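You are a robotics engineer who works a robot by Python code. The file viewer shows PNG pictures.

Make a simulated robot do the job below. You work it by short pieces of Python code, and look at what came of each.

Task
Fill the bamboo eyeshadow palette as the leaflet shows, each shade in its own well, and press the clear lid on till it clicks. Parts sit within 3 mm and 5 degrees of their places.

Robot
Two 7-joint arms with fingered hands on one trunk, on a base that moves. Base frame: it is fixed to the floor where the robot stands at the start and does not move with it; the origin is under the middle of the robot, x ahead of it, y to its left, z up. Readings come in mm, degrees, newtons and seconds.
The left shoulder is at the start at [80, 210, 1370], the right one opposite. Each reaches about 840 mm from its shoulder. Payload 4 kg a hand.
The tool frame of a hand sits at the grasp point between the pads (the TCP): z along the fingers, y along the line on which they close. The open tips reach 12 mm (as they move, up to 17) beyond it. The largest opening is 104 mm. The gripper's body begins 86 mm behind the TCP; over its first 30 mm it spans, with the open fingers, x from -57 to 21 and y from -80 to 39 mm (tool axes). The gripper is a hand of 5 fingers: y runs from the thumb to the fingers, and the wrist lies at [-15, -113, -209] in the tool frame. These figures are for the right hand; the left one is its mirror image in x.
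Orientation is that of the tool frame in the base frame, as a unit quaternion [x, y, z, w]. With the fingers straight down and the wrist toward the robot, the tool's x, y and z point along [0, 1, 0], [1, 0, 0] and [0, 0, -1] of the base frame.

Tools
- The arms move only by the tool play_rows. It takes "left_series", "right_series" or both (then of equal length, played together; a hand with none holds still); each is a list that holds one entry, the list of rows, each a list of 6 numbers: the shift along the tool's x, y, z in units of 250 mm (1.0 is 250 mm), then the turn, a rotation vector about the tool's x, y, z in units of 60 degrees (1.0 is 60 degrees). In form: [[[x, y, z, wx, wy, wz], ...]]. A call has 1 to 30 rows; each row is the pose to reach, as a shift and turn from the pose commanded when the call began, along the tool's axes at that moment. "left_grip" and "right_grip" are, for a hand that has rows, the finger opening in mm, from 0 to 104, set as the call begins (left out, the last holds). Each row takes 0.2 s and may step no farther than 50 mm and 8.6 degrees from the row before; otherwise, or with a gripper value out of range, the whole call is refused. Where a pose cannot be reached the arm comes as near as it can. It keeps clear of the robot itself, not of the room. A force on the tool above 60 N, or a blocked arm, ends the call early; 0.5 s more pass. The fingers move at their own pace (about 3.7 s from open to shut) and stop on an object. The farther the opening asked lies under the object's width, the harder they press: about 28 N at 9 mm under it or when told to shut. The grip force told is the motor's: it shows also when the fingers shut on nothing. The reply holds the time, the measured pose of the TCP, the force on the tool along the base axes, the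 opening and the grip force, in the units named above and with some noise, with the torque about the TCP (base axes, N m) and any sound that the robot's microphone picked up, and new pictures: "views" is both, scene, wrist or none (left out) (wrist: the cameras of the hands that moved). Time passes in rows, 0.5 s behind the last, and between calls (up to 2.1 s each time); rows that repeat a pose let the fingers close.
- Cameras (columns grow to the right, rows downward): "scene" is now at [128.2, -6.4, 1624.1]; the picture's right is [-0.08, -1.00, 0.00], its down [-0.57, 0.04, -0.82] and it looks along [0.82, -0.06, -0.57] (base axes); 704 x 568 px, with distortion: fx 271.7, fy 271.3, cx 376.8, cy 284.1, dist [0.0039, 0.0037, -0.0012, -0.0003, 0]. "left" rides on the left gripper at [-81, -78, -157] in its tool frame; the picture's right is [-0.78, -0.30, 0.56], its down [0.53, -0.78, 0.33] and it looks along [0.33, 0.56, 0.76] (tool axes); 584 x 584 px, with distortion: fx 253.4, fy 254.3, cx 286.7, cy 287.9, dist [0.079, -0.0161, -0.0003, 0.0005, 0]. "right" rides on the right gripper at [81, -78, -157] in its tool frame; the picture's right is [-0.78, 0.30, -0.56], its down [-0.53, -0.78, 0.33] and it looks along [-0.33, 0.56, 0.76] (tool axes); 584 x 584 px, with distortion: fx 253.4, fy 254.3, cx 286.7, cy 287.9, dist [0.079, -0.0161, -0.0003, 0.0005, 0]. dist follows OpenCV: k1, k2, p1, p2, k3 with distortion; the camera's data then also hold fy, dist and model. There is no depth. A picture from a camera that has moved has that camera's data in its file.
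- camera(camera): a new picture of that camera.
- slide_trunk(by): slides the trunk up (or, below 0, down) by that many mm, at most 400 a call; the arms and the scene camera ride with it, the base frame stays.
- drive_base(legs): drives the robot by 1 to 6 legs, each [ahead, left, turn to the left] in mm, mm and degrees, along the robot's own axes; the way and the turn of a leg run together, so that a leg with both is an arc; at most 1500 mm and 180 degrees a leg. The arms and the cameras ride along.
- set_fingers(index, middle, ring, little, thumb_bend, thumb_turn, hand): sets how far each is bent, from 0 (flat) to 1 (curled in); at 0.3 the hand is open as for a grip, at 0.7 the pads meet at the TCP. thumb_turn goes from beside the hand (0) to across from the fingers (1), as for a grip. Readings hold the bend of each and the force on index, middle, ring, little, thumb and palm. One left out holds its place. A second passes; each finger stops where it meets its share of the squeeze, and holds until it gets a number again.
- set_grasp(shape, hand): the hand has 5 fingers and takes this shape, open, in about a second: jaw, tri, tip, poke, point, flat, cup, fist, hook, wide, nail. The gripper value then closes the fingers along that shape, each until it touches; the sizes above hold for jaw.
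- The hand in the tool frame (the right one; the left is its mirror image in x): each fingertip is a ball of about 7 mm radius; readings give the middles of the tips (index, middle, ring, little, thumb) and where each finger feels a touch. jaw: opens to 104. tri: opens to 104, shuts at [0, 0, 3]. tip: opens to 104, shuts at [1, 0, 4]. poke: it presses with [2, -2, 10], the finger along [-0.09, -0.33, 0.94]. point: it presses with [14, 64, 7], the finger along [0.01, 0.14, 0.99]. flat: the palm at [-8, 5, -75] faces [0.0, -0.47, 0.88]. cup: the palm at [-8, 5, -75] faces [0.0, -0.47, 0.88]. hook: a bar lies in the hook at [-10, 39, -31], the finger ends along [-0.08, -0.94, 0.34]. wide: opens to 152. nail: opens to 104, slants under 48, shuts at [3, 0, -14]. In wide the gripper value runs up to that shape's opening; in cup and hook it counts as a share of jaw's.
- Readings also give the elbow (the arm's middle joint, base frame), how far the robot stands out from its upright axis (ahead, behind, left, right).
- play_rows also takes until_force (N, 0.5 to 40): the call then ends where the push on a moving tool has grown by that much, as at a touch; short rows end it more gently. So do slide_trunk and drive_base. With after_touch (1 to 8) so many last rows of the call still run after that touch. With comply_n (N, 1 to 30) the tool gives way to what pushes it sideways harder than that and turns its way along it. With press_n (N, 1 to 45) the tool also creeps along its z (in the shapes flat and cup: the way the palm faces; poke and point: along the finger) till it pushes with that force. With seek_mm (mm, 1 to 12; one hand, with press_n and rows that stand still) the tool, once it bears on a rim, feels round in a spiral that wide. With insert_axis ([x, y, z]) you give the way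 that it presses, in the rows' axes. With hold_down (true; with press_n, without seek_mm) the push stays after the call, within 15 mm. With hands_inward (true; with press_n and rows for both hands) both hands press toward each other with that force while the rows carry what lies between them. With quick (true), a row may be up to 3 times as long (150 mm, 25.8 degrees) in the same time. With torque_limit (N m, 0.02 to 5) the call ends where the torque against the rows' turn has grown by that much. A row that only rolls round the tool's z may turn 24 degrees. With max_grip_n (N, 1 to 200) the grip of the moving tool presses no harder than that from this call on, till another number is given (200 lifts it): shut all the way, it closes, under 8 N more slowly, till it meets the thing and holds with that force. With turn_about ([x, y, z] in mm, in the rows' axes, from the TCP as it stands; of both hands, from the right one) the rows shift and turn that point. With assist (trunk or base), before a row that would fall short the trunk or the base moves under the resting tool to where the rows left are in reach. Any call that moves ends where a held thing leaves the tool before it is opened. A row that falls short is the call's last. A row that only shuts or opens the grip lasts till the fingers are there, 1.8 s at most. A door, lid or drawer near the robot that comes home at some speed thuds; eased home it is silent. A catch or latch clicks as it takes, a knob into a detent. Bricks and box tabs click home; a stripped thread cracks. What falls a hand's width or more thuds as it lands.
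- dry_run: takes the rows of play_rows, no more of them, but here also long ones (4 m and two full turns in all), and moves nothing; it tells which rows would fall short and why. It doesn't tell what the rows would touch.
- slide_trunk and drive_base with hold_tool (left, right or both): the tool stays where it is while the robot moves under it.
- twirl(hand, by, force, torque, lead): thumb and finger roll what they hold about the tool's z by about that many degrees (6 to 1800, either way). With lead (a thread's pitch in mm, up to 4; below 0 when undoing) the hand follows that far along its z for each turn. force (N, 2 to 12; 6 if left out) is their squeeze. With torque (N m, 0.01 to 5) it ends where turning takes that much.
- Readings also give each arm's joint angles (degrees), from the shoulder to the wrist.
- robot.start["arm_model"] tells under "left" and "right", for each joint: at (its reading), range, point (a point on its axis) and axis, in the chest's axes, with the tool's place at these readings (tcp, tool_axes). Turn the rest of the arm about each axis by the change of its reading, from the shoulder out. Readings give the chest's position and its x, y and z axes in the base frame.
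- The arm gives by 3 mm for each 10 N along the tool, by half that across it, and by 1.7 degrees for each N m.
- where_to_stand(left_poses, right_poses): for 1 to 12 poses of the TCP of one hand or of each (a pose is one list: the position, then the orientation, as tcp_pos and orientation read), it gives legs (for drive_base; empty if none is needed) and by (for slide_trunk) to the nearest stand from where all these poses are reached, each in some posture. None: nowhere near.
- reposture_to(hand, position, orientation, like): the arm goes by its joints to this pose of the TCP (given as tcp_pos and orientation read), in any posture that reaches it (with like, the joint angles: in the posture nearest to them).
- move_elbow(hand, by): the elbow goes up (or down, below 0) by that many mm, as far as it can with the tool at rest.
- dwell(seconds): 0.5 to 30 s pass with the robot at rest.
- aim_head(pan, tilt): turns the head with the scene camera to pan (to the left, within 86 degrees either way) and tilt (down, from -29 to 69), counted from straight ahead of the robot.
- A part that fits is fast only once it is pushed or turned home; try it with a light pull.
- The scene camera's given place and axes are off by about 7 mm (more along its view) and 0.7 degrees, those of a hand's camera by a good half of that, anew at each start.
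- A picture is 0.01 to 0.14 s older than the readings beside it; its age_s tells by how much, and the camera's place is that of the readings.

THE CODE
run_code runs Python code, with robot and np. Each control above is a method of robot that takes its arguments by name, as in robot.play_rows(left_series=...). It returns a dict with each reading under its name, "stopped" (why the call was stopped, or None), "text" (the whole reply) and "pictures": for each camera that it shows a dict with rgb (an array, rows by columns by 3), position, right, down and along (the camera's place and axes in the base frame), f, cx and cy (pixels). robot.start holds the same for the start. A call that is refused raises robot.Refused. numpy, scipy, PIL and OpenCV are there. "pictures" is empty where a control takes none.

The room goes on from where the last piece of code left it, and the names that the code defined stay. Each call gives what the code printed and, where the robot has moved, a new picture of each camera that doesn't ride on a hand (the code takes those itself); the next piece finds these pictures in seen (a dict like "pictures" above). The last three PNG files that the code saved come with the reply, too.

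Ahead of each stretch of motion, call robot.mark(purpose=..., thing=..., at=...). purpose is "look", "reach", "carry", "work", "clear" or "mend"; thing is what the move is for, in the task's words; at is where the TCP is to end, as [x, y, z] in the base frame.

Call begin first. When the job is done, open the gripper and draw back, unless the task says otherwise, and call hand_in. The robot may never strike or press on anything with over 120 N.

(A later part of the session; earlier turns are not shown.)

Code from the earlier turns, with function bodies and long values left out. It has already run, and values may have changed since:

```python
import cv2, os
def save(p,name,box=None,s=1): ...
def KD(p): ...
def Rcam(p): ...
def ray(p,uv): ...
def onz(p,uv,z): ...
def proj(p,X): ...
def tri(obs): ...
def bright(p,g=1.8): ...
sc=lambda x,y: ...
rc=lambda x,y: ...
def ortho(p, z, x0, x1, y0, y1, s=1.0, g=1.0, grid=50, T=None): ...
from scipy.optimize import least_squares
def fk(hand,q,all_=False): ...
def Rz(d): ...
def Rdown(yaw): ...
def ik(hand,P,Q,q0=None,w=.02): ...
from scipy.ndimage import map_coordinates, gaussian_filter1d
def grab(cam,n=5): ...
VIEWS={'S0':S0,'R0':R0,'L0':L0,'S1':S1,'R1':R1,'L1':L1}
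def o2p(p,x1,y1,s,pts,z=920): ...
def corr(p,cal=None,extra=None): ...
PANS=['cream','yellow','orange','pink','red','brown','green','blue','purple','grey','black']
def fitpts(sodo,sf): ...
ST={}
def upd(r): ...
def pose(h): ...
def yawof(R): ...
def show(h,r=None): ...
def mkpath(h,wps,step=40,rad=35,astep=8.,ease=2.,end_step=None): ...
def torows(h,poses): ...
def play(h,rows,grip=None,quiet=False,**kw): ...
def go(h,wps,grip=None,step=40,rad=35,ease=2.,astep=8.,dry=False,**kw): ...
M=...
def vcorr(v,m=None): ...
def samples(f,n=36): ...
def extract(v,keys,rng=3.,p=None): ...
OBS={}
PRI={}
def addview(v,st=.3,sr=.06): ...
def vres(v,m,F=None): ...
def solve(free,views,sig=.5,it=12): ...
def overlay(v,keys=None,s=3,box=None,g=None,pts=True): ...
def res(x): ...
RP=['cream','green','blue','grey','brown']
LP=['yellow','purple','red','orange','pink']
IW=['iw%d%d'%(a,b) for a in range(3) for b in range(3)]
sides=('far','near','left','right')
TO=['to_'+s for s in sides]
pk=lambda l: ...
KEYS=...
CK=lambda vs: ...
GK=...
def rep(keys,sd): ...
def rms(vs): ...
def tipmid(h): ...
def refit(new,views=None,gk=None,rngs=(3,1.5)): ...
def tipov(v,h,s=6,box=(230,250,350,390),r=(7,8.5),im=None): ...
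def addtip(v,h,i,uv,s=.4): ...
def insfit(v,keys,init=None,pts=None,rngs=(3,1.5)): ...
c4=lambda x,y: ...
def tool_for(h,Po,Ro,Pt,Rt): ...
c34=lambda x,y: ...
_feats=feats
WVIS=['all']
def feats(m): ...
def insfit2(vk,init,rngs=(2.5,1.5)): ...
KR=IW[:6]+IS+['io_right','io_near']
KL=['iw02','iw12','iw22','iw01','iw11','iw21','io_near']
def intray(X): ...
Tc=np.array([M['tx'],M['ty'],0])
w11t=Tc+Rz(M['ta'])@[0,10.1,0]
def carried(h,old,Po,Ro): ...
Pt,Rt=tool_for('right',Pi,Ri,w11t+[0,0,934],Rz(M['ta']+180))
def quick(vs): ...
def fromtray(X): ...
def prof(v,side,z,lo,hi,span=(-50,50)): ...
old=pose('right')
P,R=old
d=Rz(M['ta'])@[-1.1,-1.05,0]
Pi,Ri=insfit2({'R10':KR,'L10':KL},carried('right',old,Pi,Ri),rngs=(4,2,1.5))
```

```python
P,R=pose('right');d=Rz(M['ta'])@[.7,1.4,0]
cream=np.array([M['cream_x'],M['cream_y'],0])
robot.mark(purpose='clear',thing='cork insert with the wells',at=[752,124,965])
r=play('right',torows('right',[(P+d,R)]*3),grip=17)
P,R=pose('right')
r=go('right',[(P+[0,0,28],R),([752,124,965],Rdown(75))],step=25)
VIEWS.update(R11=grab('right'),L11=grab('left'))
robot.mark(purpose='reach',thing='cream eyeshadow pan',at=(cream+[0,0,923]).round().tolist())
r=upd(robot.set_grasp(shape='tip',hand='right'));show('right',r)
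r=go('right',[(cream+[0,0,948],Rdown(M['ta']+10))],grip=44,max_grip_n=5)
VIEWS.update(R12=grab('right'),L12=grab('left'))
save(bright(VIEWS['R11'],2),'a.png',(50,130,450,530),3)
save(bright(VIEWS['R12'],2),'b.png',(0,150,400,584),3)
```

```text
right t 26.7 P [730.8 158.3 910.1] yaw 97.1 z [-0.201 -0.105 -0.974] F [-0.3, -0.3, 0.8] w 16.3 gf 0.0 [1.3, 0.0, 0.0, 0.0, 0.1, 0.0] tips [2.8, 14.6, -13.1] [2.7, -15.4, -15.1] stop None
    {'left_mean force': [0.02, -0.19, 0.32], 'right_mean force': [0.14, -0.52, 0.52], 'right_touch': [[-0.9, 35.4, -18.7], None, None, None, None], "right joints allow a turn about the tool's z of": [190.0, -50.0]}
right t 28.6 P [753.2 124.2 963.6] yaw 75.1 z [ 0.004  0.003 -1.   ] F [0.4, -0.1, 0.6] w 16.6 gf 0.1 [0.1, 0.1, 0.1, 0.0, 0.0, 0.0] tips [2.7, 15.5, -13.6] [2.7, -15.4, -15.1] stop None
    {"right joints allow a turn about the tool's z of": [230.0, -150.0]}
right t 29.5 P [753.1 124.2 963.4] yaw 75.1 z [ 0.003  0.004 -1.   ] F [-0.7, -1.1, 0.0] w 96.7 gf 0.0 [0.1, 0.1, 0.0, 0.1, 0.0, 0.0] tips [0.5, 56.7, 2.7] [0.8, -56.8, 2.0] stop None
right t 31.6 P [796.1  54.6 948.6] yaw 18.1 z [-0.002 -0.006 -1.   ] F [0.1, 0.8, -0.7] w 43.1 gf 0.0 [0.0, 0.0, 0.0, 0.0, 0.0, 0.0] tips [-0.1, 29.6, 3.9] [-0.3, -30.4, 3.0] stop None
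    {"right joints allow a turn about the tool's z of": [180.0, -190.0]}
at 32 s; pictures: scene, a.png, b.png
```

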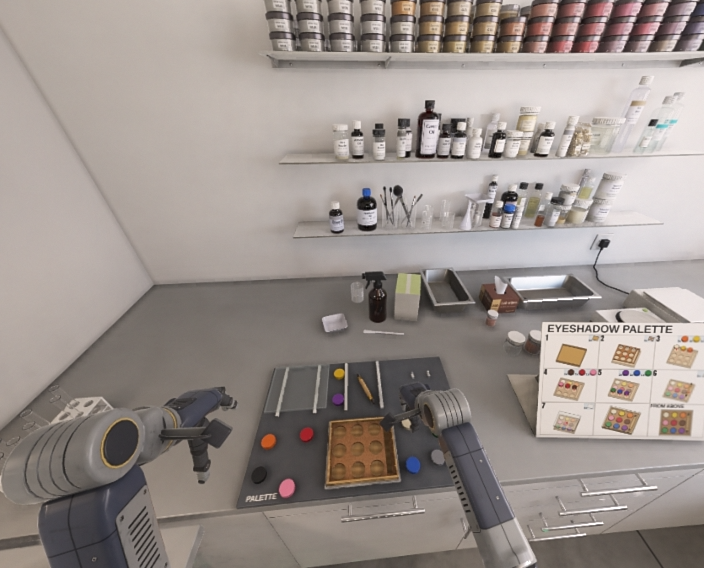

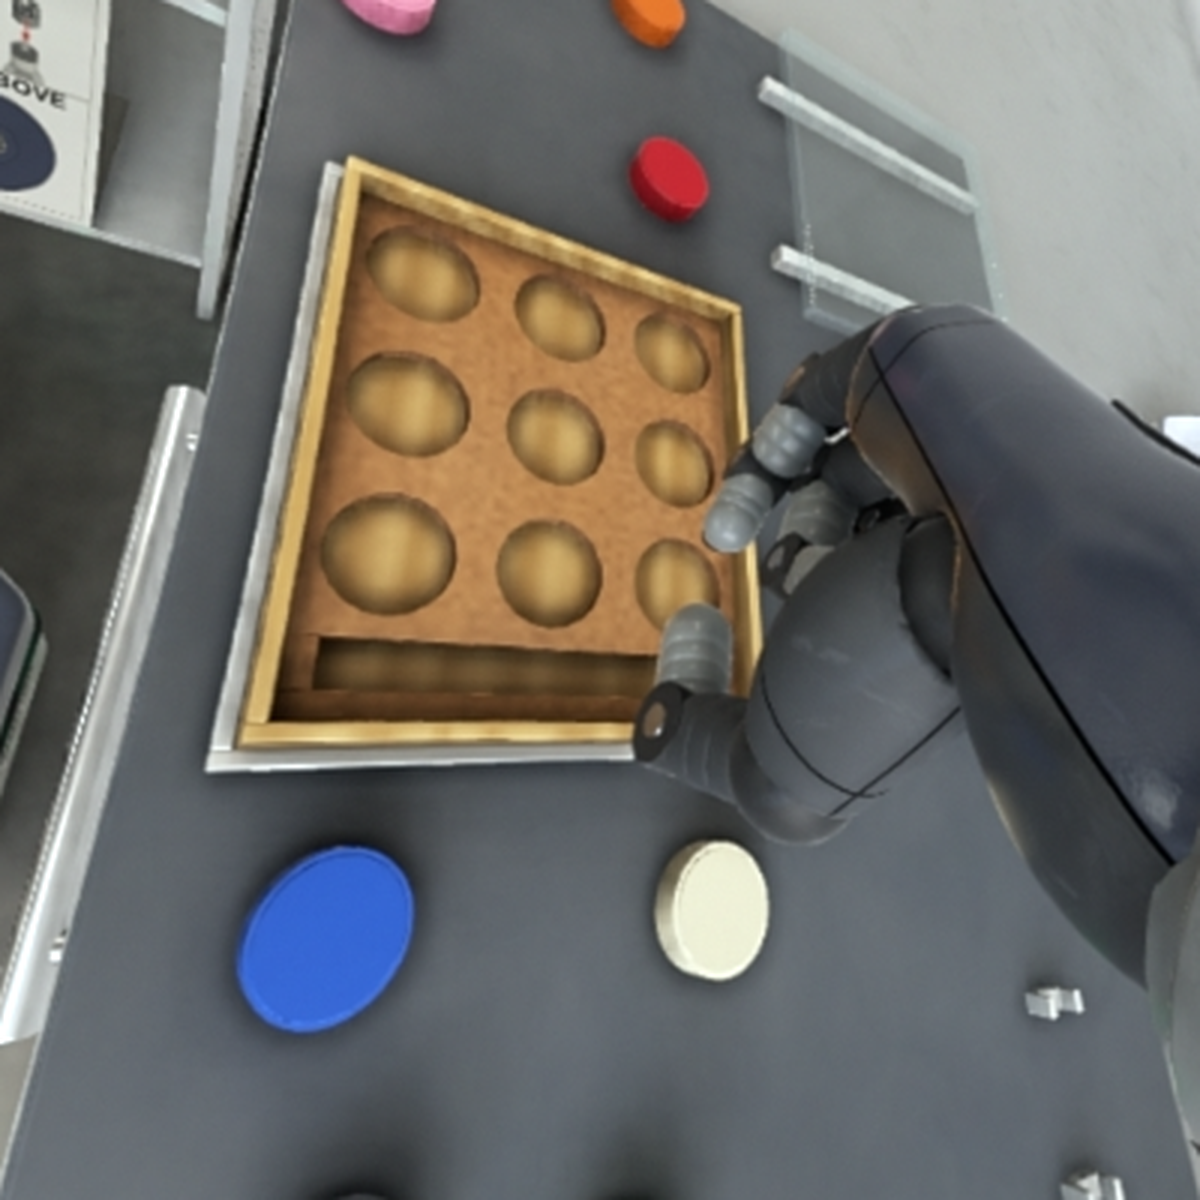

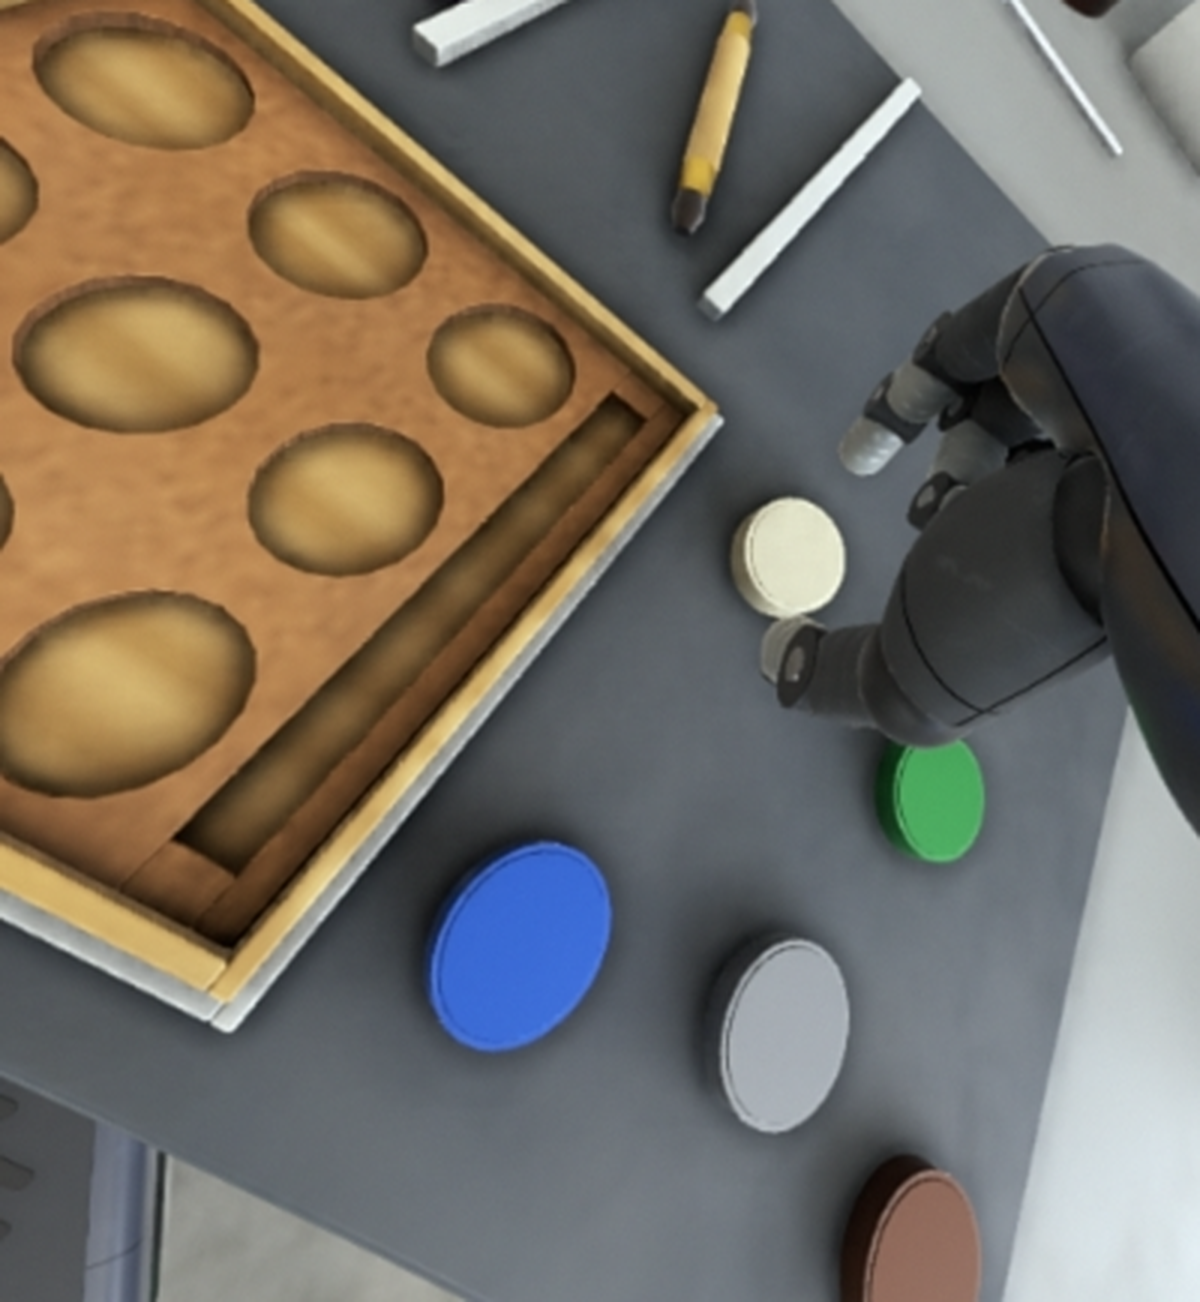

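```python
M.update(jx=724.9,jy=179.3,jz=917.,ja=187.9,jtu=0.,jtv=0.,ux=M['tx'],uy=M['ty'],ua=M['ta'],zb=909.5)
def feats(m):
    F=_feats(m)
    for k in list(F):
        if k[1]=='w':F[k]=F[k][:-1]+(WVIS[0],)
    for k in PANS: F['q_'+k]=('c',np.array([m[k+'_x'],m[k+'_y'],m['zb']]),m['Rp'],1,'near')
    m2=dict(m,tx=m['ux'],ty=m['uy'],ta=m['ua']);m2.pop('ix');m2.pop('jx')
    for k,f in _feats(m2).items():
        if k[:2]=='to':F['uo'+k[2:]]=f
    return F
def signal(k,pr):
    if k[0] in 'pq' and k[2:] not in('cream','grey','black'): return pr.max(0)-pr.min(0)
    if k[:2] in('to','uo'): return pr[0]-pr[2]
    if k[0]=='j': return 2.5*(pr[0]-pr[1])
    if k=='p_black': return -pr.mean(0)
    return pr[0]
def extract(v,keys,rng=3.,p=None,F=None,n_=36):
    p=p or vcorr(v);F=F or feats(M);out={};im=p['rgbf']*(2 if p['cam']=='right' else 1)
    for k in keys:
        f=F[k];X,N=samples(f,n_);d=p['position']-X;d/=np.linalg.norm(d,axis=1)[:,None];c=(d*N).sum(1)
        ok={'far':c<0.0,'near':c>0.0,'all':c<9}[f[-1]]&(((X-p['position'])@p['along'])>.4*np.linalg.norm(X-p['position'],axis=1))
        uv=proj(p,X);T=proj(p,X+.1*np.cross([0,0,1],N))-uv;n=np.c_[T[:,1],-T[:,0]];n/=np.linalg.norm(n,axis=1)[:,None]
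        sc_=((proj(p,X+.1*N)-uv)*n).sum(1)*10;n*=np.sign(sc_)[:,None]
        ok&=(uv[:,0]>6)&(uv[:,1]>6)&(uv[:,0]<im.shape[1]-7)&(uv[:,1]<im.shape[0]-7)
        ts=np.arange(-rng-1.5,rng+1.51,.125);o=[]
        for i in np.where(ok)[0]:
            q=uv[i]+np.outer(ts,n[i]);pr=np.array([map_coordinates(im[...,c_],[q[:,1],q[:,0]],order=1) for c_ in range(3)])
            g=-f[-2]*gaussian_filter1d(signal(k,pr),4.5,order=1)*8;j=12+np.argmax(g[12:-12])
            if g[j]<7 or j in(12,len(g)-13):continue
            w=np.maximum(g[j-10:j+11]-.6*g[j],0);t=(w*ts[j-10:j+11]).sum()/w.sum()
            o.append(np.r_[uv[i]+t*n[i],abs(sc_[i]),g[j]])
        if len(o)>=6:
            o=np.array(o);o=o[o[:,3]>.5*np.percentile(o[:,3],75)];out[k]=o
    return out
JW=['j'+k[1:] for k in IW];UO=['uo_'+s for s in sides]
VIEWS['S12']=grab('scene',8)
KEYS['R11']=pk(['blue','cream','red'])+['q_red','q_cream']+[k for k in JW if k!='jw20']+['uo_left']
KEYS['R12']=pk(RP)+['q_cream','q_green','q_blue']+JW+['uo_far']
KEYS['L12']=pk(LP)+JW+['uo_far']+['q_red','q_yellow','q_orange'];KEYS['S12']=pk(LP+['blue','grey'])+UO
for v in('R11','R12','L12','S12'):addview(v,.45,.07)
for v in('R9','L9','R10','L10','L8'):KEYS.pop(v)
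GK+=['jx','jy','jz','ja','ux','uy','ua','zb']
sd=refit(['R11','R12','L12','S12']);rep([k for k in M if k[:2] in('c_','f_','b_') or k[:5] in('e_R11','e_R12')]+GK,sd)
save(overlay('R11',None,4,(100,130,400,500),g=2),'a.png');save(overlay('R12',None,3,(0,150,400,584),g=2),'b.png')
```

```text
{'R11': 0.114, 'R12': 0.131, 'L12': 0.129, 'S12': 0.161}
c_scene0 -1.51(1.68), c_scene1 8.19(1.58), c_scene2 -5.01(1.81), c_scene3 0.19(0.11), c_scene4 -0.13(0.11), c_scene5 0.38(0.09), f_scene 0.03(0.23), b_scene 0.15(0.04), c_left0 0.59(0.80), c_left1 -1.15(0.68), c_left2 8.98(0.96), c_left3 0.03(0.08), c_left4 -0.00(0.07), c_left5 -0.17(0.08), f_left 0.10(0.22), b_left 0.26(0.03), c_right0 1.71(0.34), c_right1 5.54(0.36), c_right2 -1.59(0.53), c_right3 -0.04(0.06), c_right4 0.10(0.06), c_right5 0.36(0.07), f_right 0.07(0.13), b_right 0.17(0.03), e_R11 -1.98(0.76), e_R12 -0.98(0.44), e_R110 -0.02(0.33), e_R111 -0.01(0.33), e_R112 0.28(0.25), e_R113 0.06(0.05), e_R114 -0.02(0.06), e_R115 -0.12(0.04), e_R120 -0.36(0.30), e_R121 0.22(0.30), e_R122 -0.45(0.22), e_R123 0.10(0.05), e_R124 -0.00(0.06), e_R125 0.23(0.04), zp 918.26(0.41), Rp 15.88(0.04), ix 907.61(0.25), iy 16.27(0.25), iz 912.68(0.39), ia 9.62(0.08), ip 43.92(0.07), Rw 16.46(0.04), i_u1 65.60(0.23), i_v0 -65.22(0.18), i_v1 85.36(0.21), s_v0 66.70(1.00), s_v1 78.77(0.13), s_u 57.39(0.10), tx 726.67(0.30), ty 170.03(0.28), ta 8.06(0.10), tz 924.99(0.44), tU 69.88(0.14), tV 80.15(0.13), cream_x 797.42(0.23), cream_y 54.84(0.21), yellow_x 939.23(0.47), yellow_y 261.53(0.42), orange_x 730.97(0.56), orange_y 403.00(0.57), pink_x 637.79(0.51), pink_y 324.88(0.49), red_x 752.24(0.44), red_y 312.63(0.43), brown_x 703.77(0.33), brown_y -69.46(0.35), green_x 780.70(0.27), green_y -21.08(0.26), blue_x 697.55(0.26), blue_y 47.05(0.25),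 purple_x 852.41(0.39), purple_y 249.79(0.36), grey_x 716.99(0.27), grey_y -13.17(0.27), jx 724.88(0.30), jy 180.01(0.29), jz 916.14(0.46), ja 187.93(0.09), ux 726.52(0.32), uy 168.94(0.33), ua 7.90(0.11), zb 909.45(0.46)
at 32 s; pictures: a.png, b.png
```

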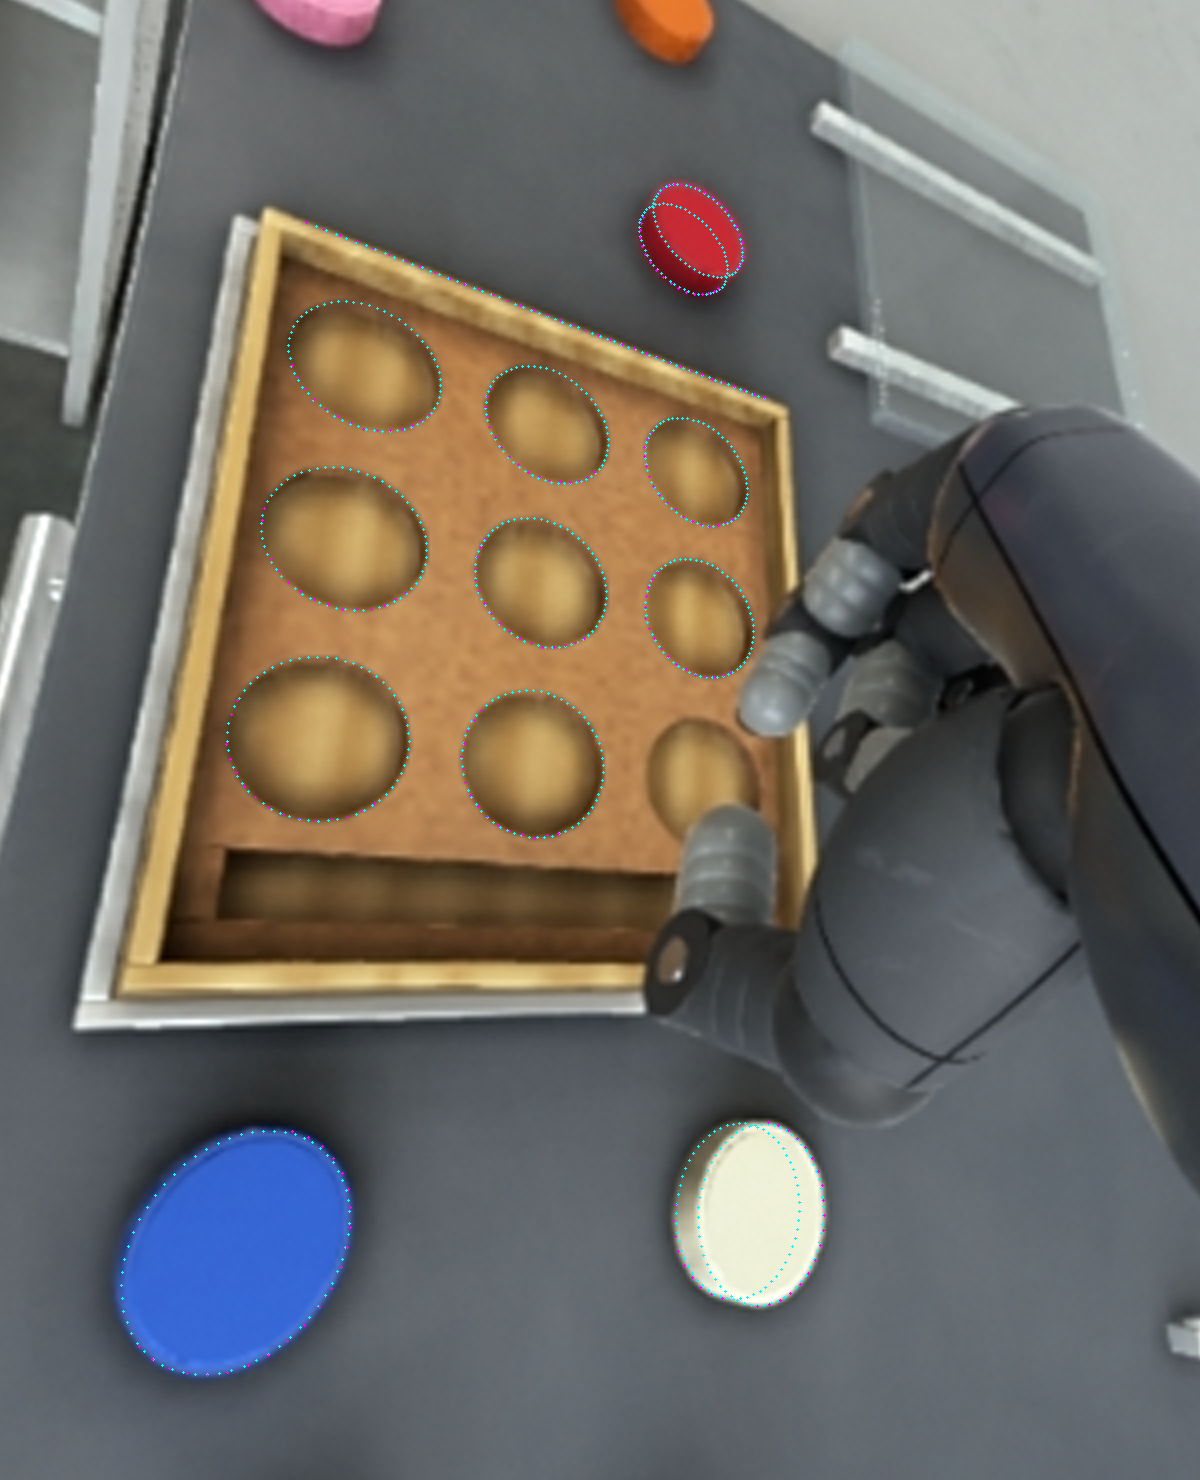

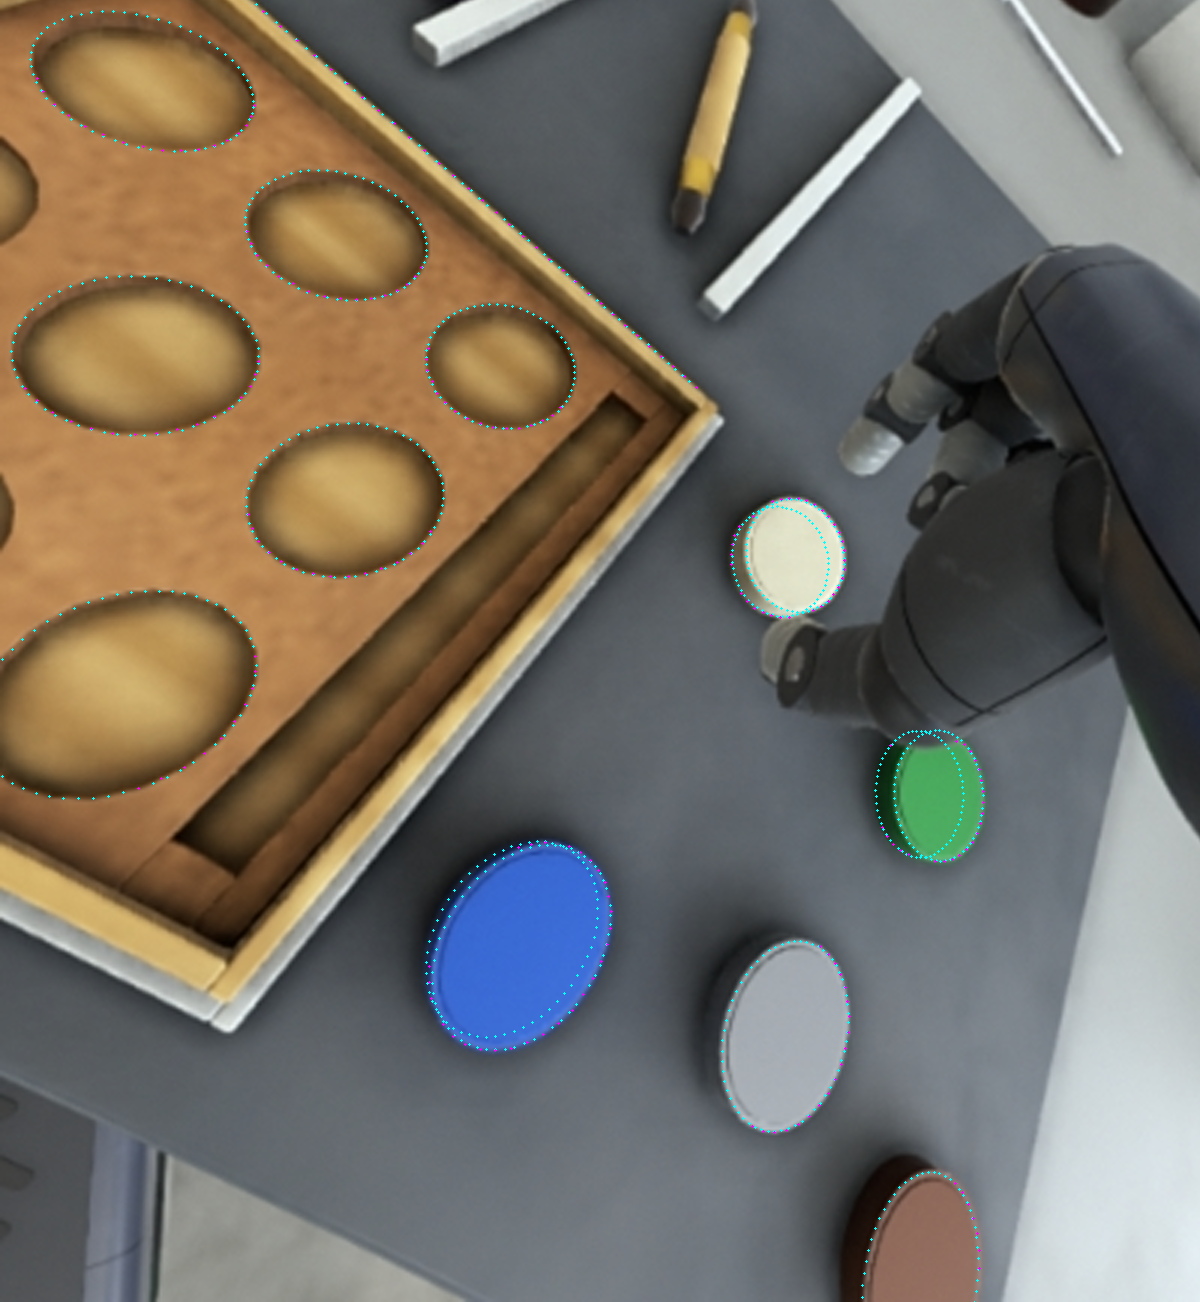

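```python
def panxy(k): return np.array([M[k+'_x'],M[k+'_y'],0.])
Rg=Rdown(M['ta']+10);Pg=panxy('cream')-Rg@[3.8,-.4,0]+[0,0,922.5]
robot.mark(purpose='reach',thing='cream eyeshadow pan',at=Pg.round().tolist())
r=go('right',[(Pg,Rg)],step=14,grip=39);print(Pg)
p=grab('right');save(bright(p,2),'a.png',(210,250,350,400),6)
```

```text
right t 33.4 P [799.7  52.8 922.9] yaw 18.1 z [-0.005  0.004 -1.   ] F [-0.9, -0.5, 1.8] w 37.9 gf 0.1 [1.8, 0.1, 0.1, 0.1, 0.0, 0.1] tips [0.1, 25.5, 3.6] [0.3, -27.9, 3.5] stop None
    {'right_touch': [[2.7, 27.7, 12.2], None, None, None, None], "right joints allow a turn about the tool's z of": [170.0, -180.0]}
[798.97887388  51.3524987  922.5       ]
at 33 s; pictures: scene, a.png
```

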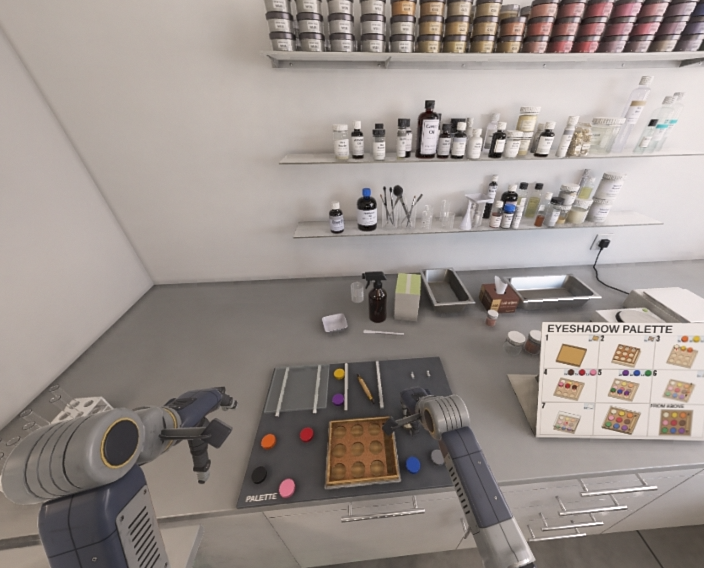

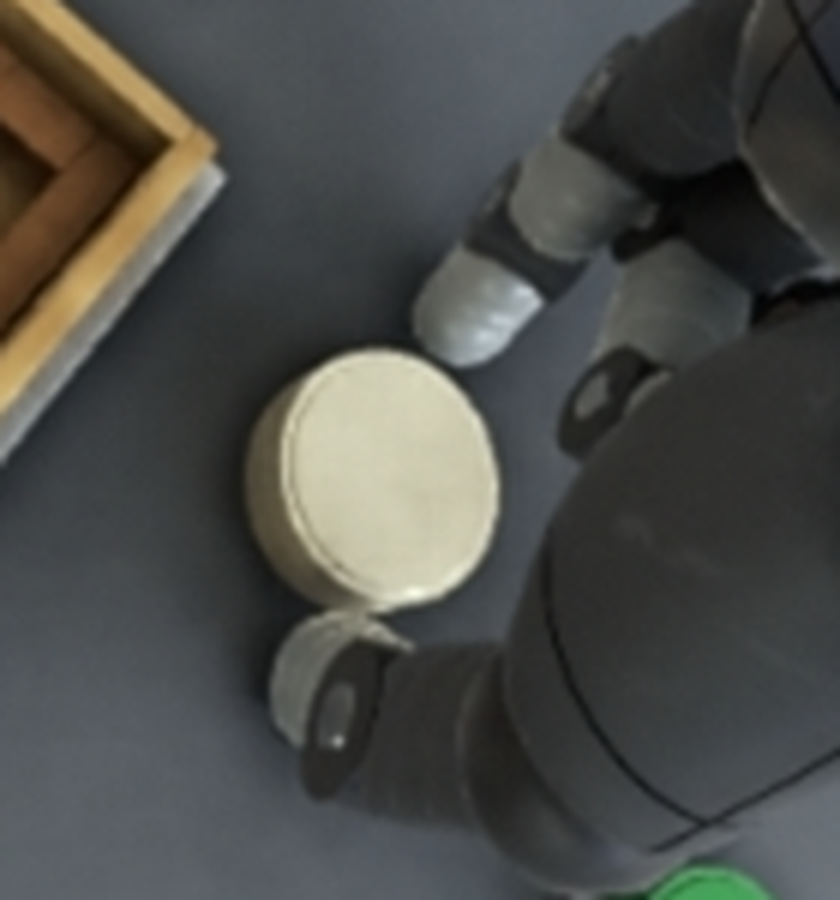

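```python
P,R=pose('right');Pg2=P+[-.4,-.9,1.7]
r=play('right',torows('right',[(Pg2,R)]*6),grip=0,max_grip_n=5)
p=grab('right');save(bright(p,2),'a.png',(210,250,350,400),6)
```

```text
right t 35.1 P [800.2  51.6 924.1] yaw 18.1 z [-0.006  0.002 -1.   ] F [-0.7, -0.1, -0.6] w 26.4 gf 4.5 [4.5, 0.0, 0.0, 0.0, 4.4, 0.0] tips [0.4, 18.6, 4.4] [0.1, -22.2, 3.2] stop None
    {'left_mean force': [-0.21, -0.05, -0.15], 'right_mean force': [-0.17, 0.13, 0.17], 'right_touch': [[0.7, 14.8, 4.5], None, None, None, [1.3, -17.0, 3.2]], "right joints allow a turn about the tool's z of": [170.0, -180.0]}
at 35 s; pictures: scene, a.png
```

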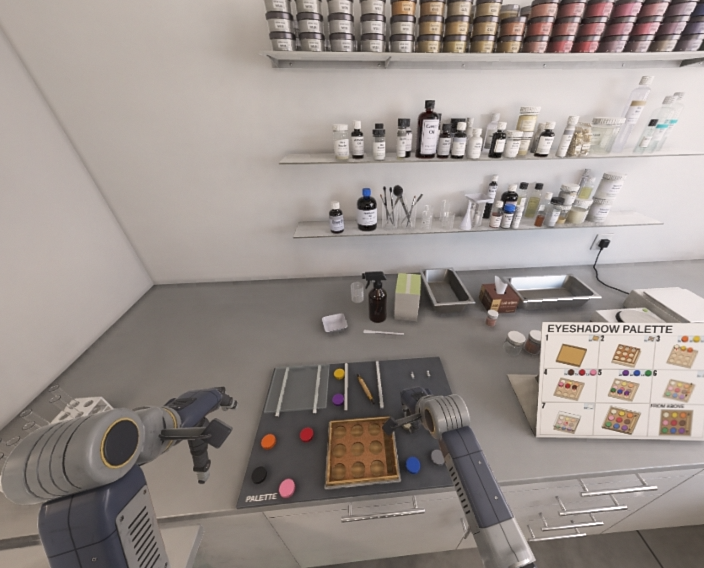

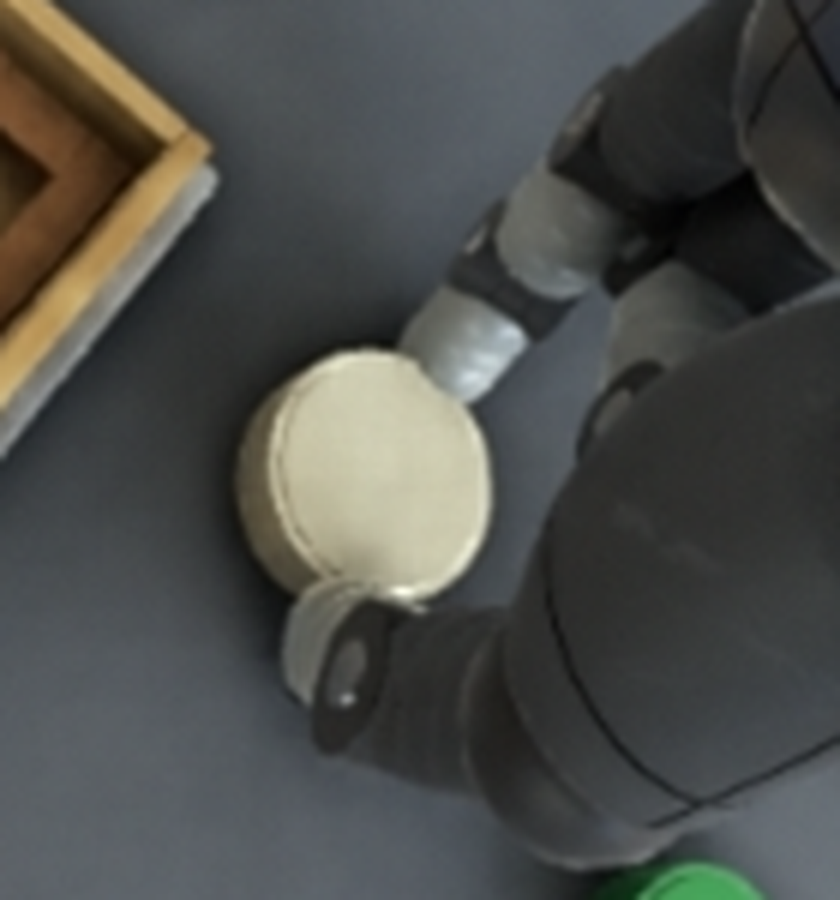

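```python
def well(a,b,z=None): return np.array([M['jx'],M['jy'],M['jz'] if z is None else z])+Rz(M['ja']-180)@[44*(1-a),44*(1-b),0]
HP=8.8
def cylpts(C,n,cam,N=48):
    a=np.cross(n,[0,1,0]);a/=np.linalg.norm(a);b=np.cross(n,a);t=np.arange(N)*2*np.pi/N;D=np.outer(np.cos(t),a)+np.outer(np.sin(t),b)
    return np.vstack([C+n*HP+M['Rp']*D,C+M['Rp']*D]),np.vstack([D,D])
def panfit(ps,C0,n0,tips=(),sC=(3,3,.7),sn=6.,rngs=(4,2.5,1.5),draw=None):
    # C: centre of the pan's bottom; n: its axis
    def un(x):
        n=n0+np.radians([x[3],x[4],0]);return C0+x[:3],n/np.linalg.norm(n)
    x=np.zeros(5)
    for rng in rngs:
        C,n=un(x);obs=[]
        for p in ps:
            X,D=cylpts(C,n,p['position']);d=p['position']-X;L=np.linalg.norm(d,axis=1);d/=L[:,None];c=(d*D).sum(1);N=len(X)//2
            ok=np.r_[c[:N]<0,c[N:]>0]
            for T,rr in tips:
                e=T-X;s_=np.maximum((e*d).sum(1),-25);ok&=np.linalg.norm(e-s_[:,None]*d,axis=1)>rr
            uv=proj(p,X);Tn=proj(p,X+.1*np.cross(n,D))-uv;nn=np.c_[Tn[:,1],-Tn[:,0]];nn/=np.linalg.norm(nn,axis=1)[:,None];nn*=np.sign(((proj(p,X+.1*D)-uv)*nn).sum(1))[:,None]
            ok&=(uv.min(1)>6)&(uv[:,0]<p['rgb'].shape[1]-7)&(uv[:,1]<p['rgb'].shape[0]-7)
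            # hidden by the tray's wall?
            Y=X+d*((M['tz']-X[:,2])/d[:,2])[:,None];Yt=(Y-[M['ux'],M['uy'],0])@Rz(M['ua']);Xt=(X-[M['ux'],M['uy'],0])@Rz(M['ua'])
            ok&=~((X[:,2]<M['tz'])&(abs(Xt[:,0])<66)&(abs(Xt[:,1])<76)&((abs(Yt[:,0])>64.5)|(abs(Yt[:,1])>74.5)))
            ts=np.arange(-rng-1.5,rng+1.51,.125);I=[];Q=[]
            for i in np.where(ok)[0]:
                q=uv[i]+np.outer(ts,nn[i]);pr=np.array([map_coordinates(p['rgbf'][...,c_],[q[:,1],q[:,0]],order=1) for c_ in range(3)])*(2 if p['cam']=='right' else 1)
                g=gaussian_filter1d(pr,4.5,order=1,axis=1)*8;m=pr.mean(1);m/=np.linalg.norm(m);g=g-.65*np.outer(m,m@g);g=np.linalg.norm(g,axis=0);j=12+np.argmax(g[12:-12])
                if g[j]<5 or j in(12,len(g)-13):continue
                w=np.maximum(g[j-10:j+11]-.6*g[j],0);I.append(i);Q.append(uv[i]+nn[i]*((w*ts[j-10:j+11]).sum()/w.sum()-.08))
            if len(I)>4:obs.append((p,np.array(I),np.array(Q),nn[I]))
        def f(x):
            C,n=un(x);X,D=cylpts(C,n,None);o=[]
            for p,I,Q,nn in obs:
                e=((proj(p,X[I])-Q)*nn).sum(1)/.4;o.append(np.sign(e)*np.sqrt(np.log1p(e*e)))
            return np.concatenate(o+[x[:3]/sC,x[3:]/sn])
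        s=least_squares(f,x,diff_step=None);x=s.x
    C,n=un(x)
    if draw:
        ims=[]
        for p,I,Q,nn in obs:
            c=proj(p,C+n*4)[0];w=np.linalg.norm(np.ptp(proj(p,cylpts(C,n,None)[0]),axis=0))*.85;S=300/w
            im=cv2.warpAffine(bright(p,2 if p['cam']=='right' else 1.2),np.array([[S,0,300-S*c[0]],[0,S,300-S*c[1]]]),(600,600),flags=cv2.INTER_CUBIC)
            for P_,col in((proj(p,cylpts(C,n,None)[0]),(0,255,255)),(Q,(255,0,255))):
                for q in P_:cv2.circle(im,tuple(np.round((q-c)*S+300).astype(int).tolist()),1,col,-1)
            ims.append(im)
        if ims: save(np.hstack(ims),draw)
    return C,n,(round(float(np.median(np.abs(s.fun[:-5]))*.4),2) if obs else None,[len(o[1]) for o in obs])
def tipballs(h):
    P,R=pose(h);t=np.array(ST[h+'_fingertips']);o=[]
    for i,rr,sg in((0,8.5,1),(4,10.5,-1)):
        for k in(0,10,20,30):o.append((P+R@(t[i]+[0,sg*k*.3,-k]),rr+k*.1))
    return o
NV=[20];LEFTP=set(PANS)-{'black','cream'};EMPTY={(a,b) for a in range(3) for b in range(3)}
def look(cams,skip=(),fitj=True,n=3,pr=True):
    vs=[]
    for c in cams:
        v='%s%dx'%(c[0].upper(),NV[0]);VIEWS[v]=grab(c,n);addview(v,.5,.1);vs.append(v)
    NV[0]+=1
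    ks=pk(sorted(LEFTP))+['jw%d%d'%(2-a,2-b) for a,b in EMPTY if (a,b) not in skip]+UO
    g=['jx','jy','ja','ux','uy','ua'] if fitj else []
    for k in g:PRI[k]=(M[k],.6 if k[1]!='a' else .3)
    for rng in(3,1.5):
        for v in vs:OBS[v]=extract(v,ks,rng)
        solve(['e_%s%d'%(v,i) for v in vs for i in range(6)]+g,vs,it=6)
    for k in g:PRI.pop(k)
    if pr:print({v:[round(float(M['e_%s%d'%(v,i)]),2) for i in range(6)] for v in vs},{k:round(float(M[k]),2) for k in g})
    return vs,[vcorr(v) for v in vs]
def tv(X): return np.array(X)@Rz(M['ua'])
vs,ps=look(['right'],fitj=False)
C,n,q=panfit(ps,panxy('cream')+[0,0,M['zb']],np.array([0,0,1.]),tipballs('right'),sC=(3,3,.2),sn=1);print(C,n,q)
P,R=pose('right');Ct=R.T@(C-P);nt=R.T@n;print('in tool',Ct.round(2),nt.round(3))
def tilted(yaw,dirdeg,ang):
    d=Rz(dirdeg)@[1,0,0];return cv2.Rodrigues(np.radians(ang)*np.cross([0,0,1],d))[0]@Rdown(yaw)
dirn=M['ua']+47;dv=Rz(dirn)@[1,0,0];Rt=tilted(M['ua']-43,dirn,5);Pt=well(0,0)+[0,0,7]-2.5*dv-Rt@Ct
wp=[(P+[0,0,38],R),(Pt+[0,0,25],Rt),(Pt,Rt)]
print(go('right',wp,dry=True,rad=22))
```

```text
{'R20x': [0.93, -0.32, 0.48, -0.03, -0.11, -0.04]} {}
[797.22953591  55.32886734 909.5557252 ] [-0.01881808  0.01738772  0.99967172] (0.24, [28])
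in tool [ 4.41 -1.59 14.57] [ 0.026 -0.018 -1.   ]
(11, 'every row is in reach\nright fingertips at the last pose, as now bent (base frame): [[774.0, 213.0, 934.0], [754.0, 223.0, 994.0], [743.0, 212.0, 1002.0], [736.0, 204.0, 1008.0], [740.0, 237.0, 935.0]]')
at 35 s; pictures: scene
```

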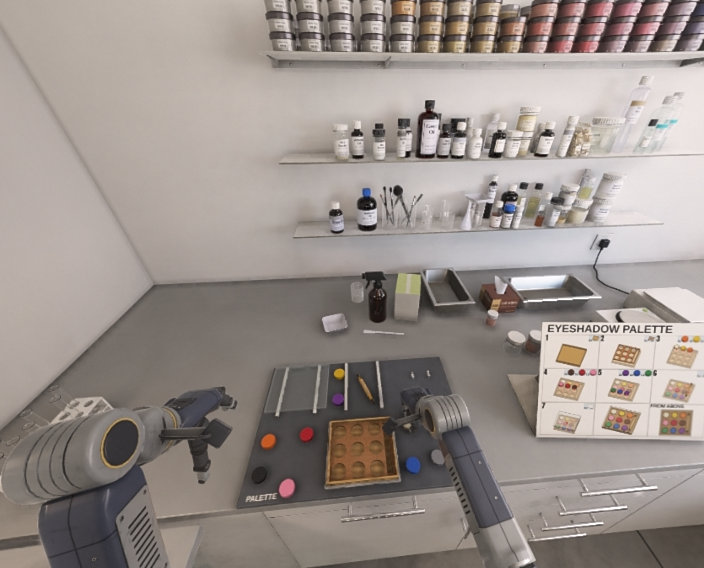

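```python
robot.mark(purpose='carry',thing='cream eyeshadow pan',at=(Pt-[0,0,9]).round().tolist())
r=go('right',wp,rad=22,step=36,ease=2.5);print(Pt)
def measure(h,w,cams=('right','left'),draw='a.png',sC=(3,3,1.)):
    global C,n,Ct,nt,vs,ps
    vs,ps=look(list(cams),skip=[w]);P,R=pose(h)
    C,n,q=panfit(ps,P+R@Ct,R@nt,tipballs(h),draw=draw,sC=sC);Ct=R.T@(C-P);nt=R.T@n
    print('pan-well',tv(C-well(*w)).round(2),'tilt',np.degrees(tv(n)[:2]).round(1),q,'in tool',Ct.round(2),np.degrees(nt[:2]).round(1))
nt=np.array([0,0,-1.]);measure('right',(0,0))
save(overlay(vs[0],None,3,(100,130,450,480),g=2),'b.png')
```

```text
right t 38.5 P [760.3 224.  936.7] yaw -34.9 z [-0.044 -0.07  -0.997] F [0.2, 0.2, 0.5] w 26.5 gf 4.8 [4.4, 0.0, 0.0, 0.0, 4.3, 0.0] tips [0.4, 18.6, 4.4] [0.1, -22.2, 3.2] stop None
    {'right_touch': [[-0.2, 13.8, 3.7], None, None, None, [0.7, -17.2, 3.1]], "right joints allow a turn about the tool's z of": [40.0, -180.0]}
[760.45553819 224.13847101 938.04065447]
{'R21x': [0.94, 0.44, -0.09, 0.05, 0.08, 0.09], 'L21x': [0.01, -0.06, 0.0, -0.01, -0.01, -0.02]} {'jx': 724.5, 'jy': 179.36, 'ja': 188.02, 'ux': 726.85, 'uy': 168.99, 'ua': 8.21}
pan-well [-2.17 -1.83  6.87] tilt [ 3.2 10. ] (0.08, [28]) in tool [ 3.4  -1.94 13.45] [ 4.8 -4.2]
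at 38 s; pictures: scene, a.png, b.png
```

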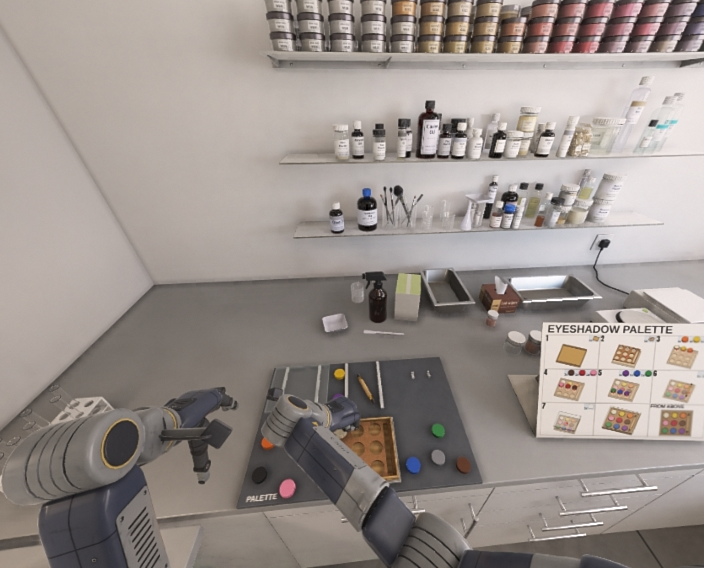

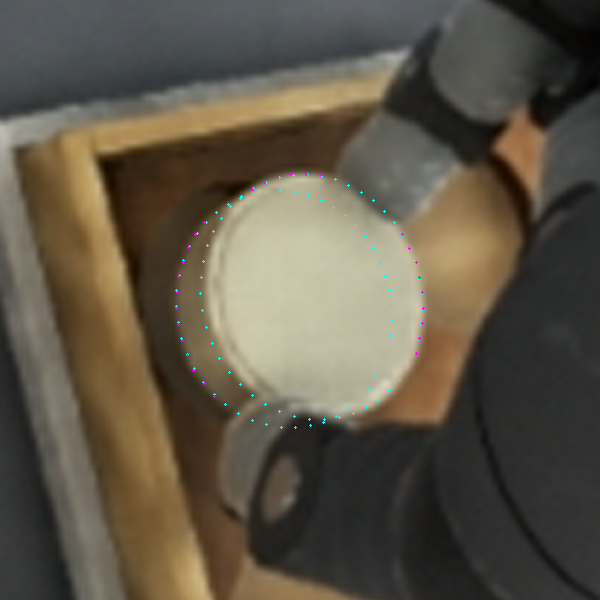

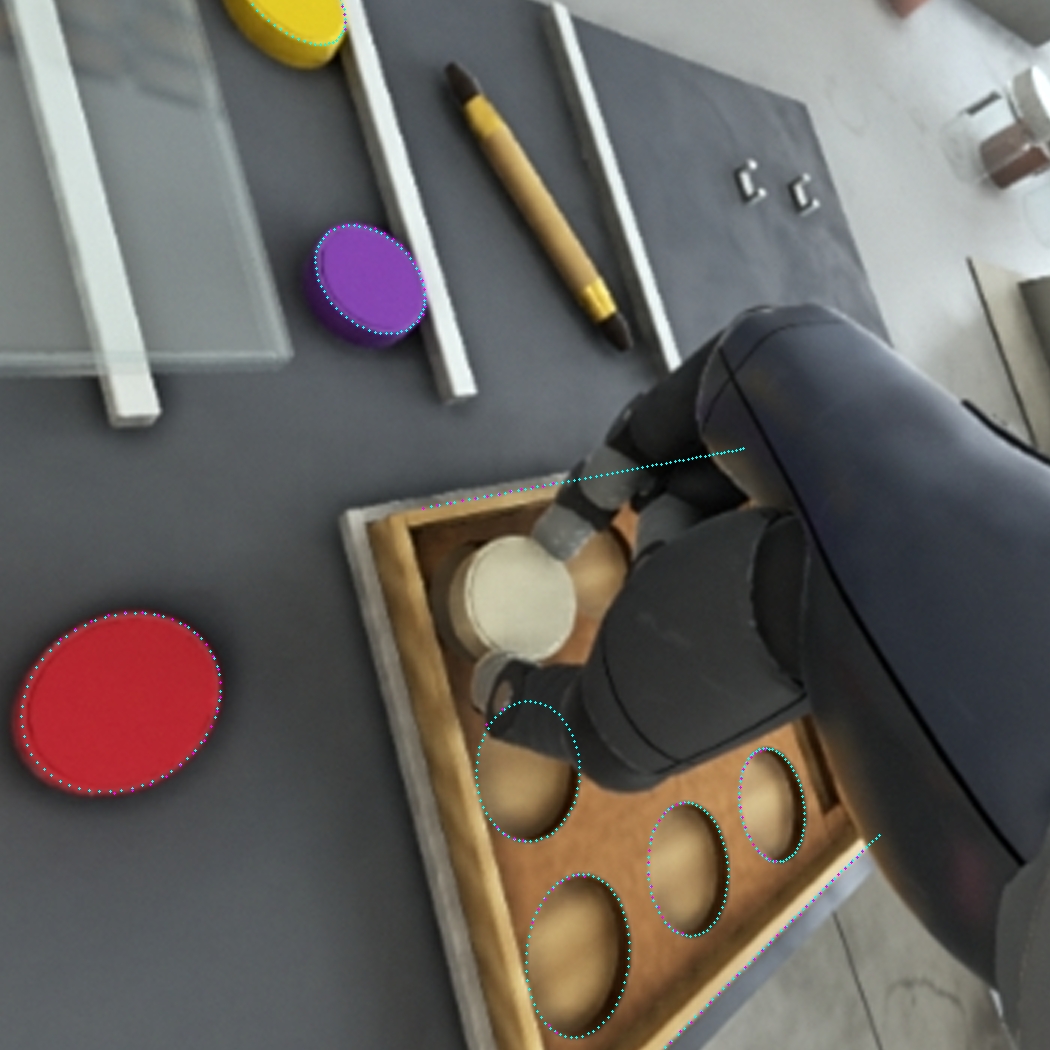

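```python
def seat(h,w,dirdeg,level,back=2.3,over=.5,uf=3.,zend=-3.2):
    P,R=pose(h);W=well(*w);dv=Rz(dirdeg)@[1,0,0];ax=np.cross([0,0,1],dv);h0=C[2]-W[2]
    seq=[(-back,z,0) for z in np.linspace(h0,.6,int(np.ceil((h0-.6)/3.2))+1)[1:]]+[(-back/2,0,0),(over*.5,-.5,.15),(over,-1.3,.55),(over*.4,-2.3,1),(0,zend,1)]
    poses=[]
    for s_,z,l in seq:
        dR=cv2.Rodrigues(-np.radians(level*l)*ax)[0];poses.append((W+s_*dv+[0,0,z]+dR@(P-C),dR@R))
    return play(h,torows(h,poses),until_force=uf)
r=seat('right',(0,0),M['ua']+55,7)
measure('right',(0,0))
```

```text
right t 40.1 P [761.6 226.3 930.9] yaw -35.0 z [-0.038 -0.058 -0.998] F [0.1, -0.1, -1.3] w 26.9 gf 4.7 [4.5, 0.1, 0.0, 0.1, 4.4, 0.0] tips [0.4, 18.6, 4.4] [0.1, -22.2, 3.2] stop stopped in row 6 (right hand): the force on the tool changed by as much as was asked; the commanded pose now lies on the row's line, as far along as the tool got
    {'right_touch': [[0.7, 13.7, 3.7], None, None, None, [1.6, -16.7, 3.2]], "right joints allow a turn about the tool's z of": [40.0, -180.0], 'stopped in row 6 (right hand)': "the force on the tool changed by as much as was asked; the commanded pose now lies on the row's line, as far along as the tool got"}
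{'R22x': [-0.01, -0.31, -0.42, 0.01, 0.03, 0.06], 'L22x': [0.02, -0.24, -0.07, -0.06, -0.0, -0.03]} {'jx': 724.32, 'jy': 179.24, 'ja': 188.07, 'ux': 726.75, 'uy': 168.98, 'ua': 8.33}
pan-well [-0.24 -0.24  1.69] tilt [3.5 9.1] (0.07, [21]) in tool [ 2.81 -1.48 12.9 ] [ 5.1 -3.6]
at 40 s; pictures: scene, a.png
```

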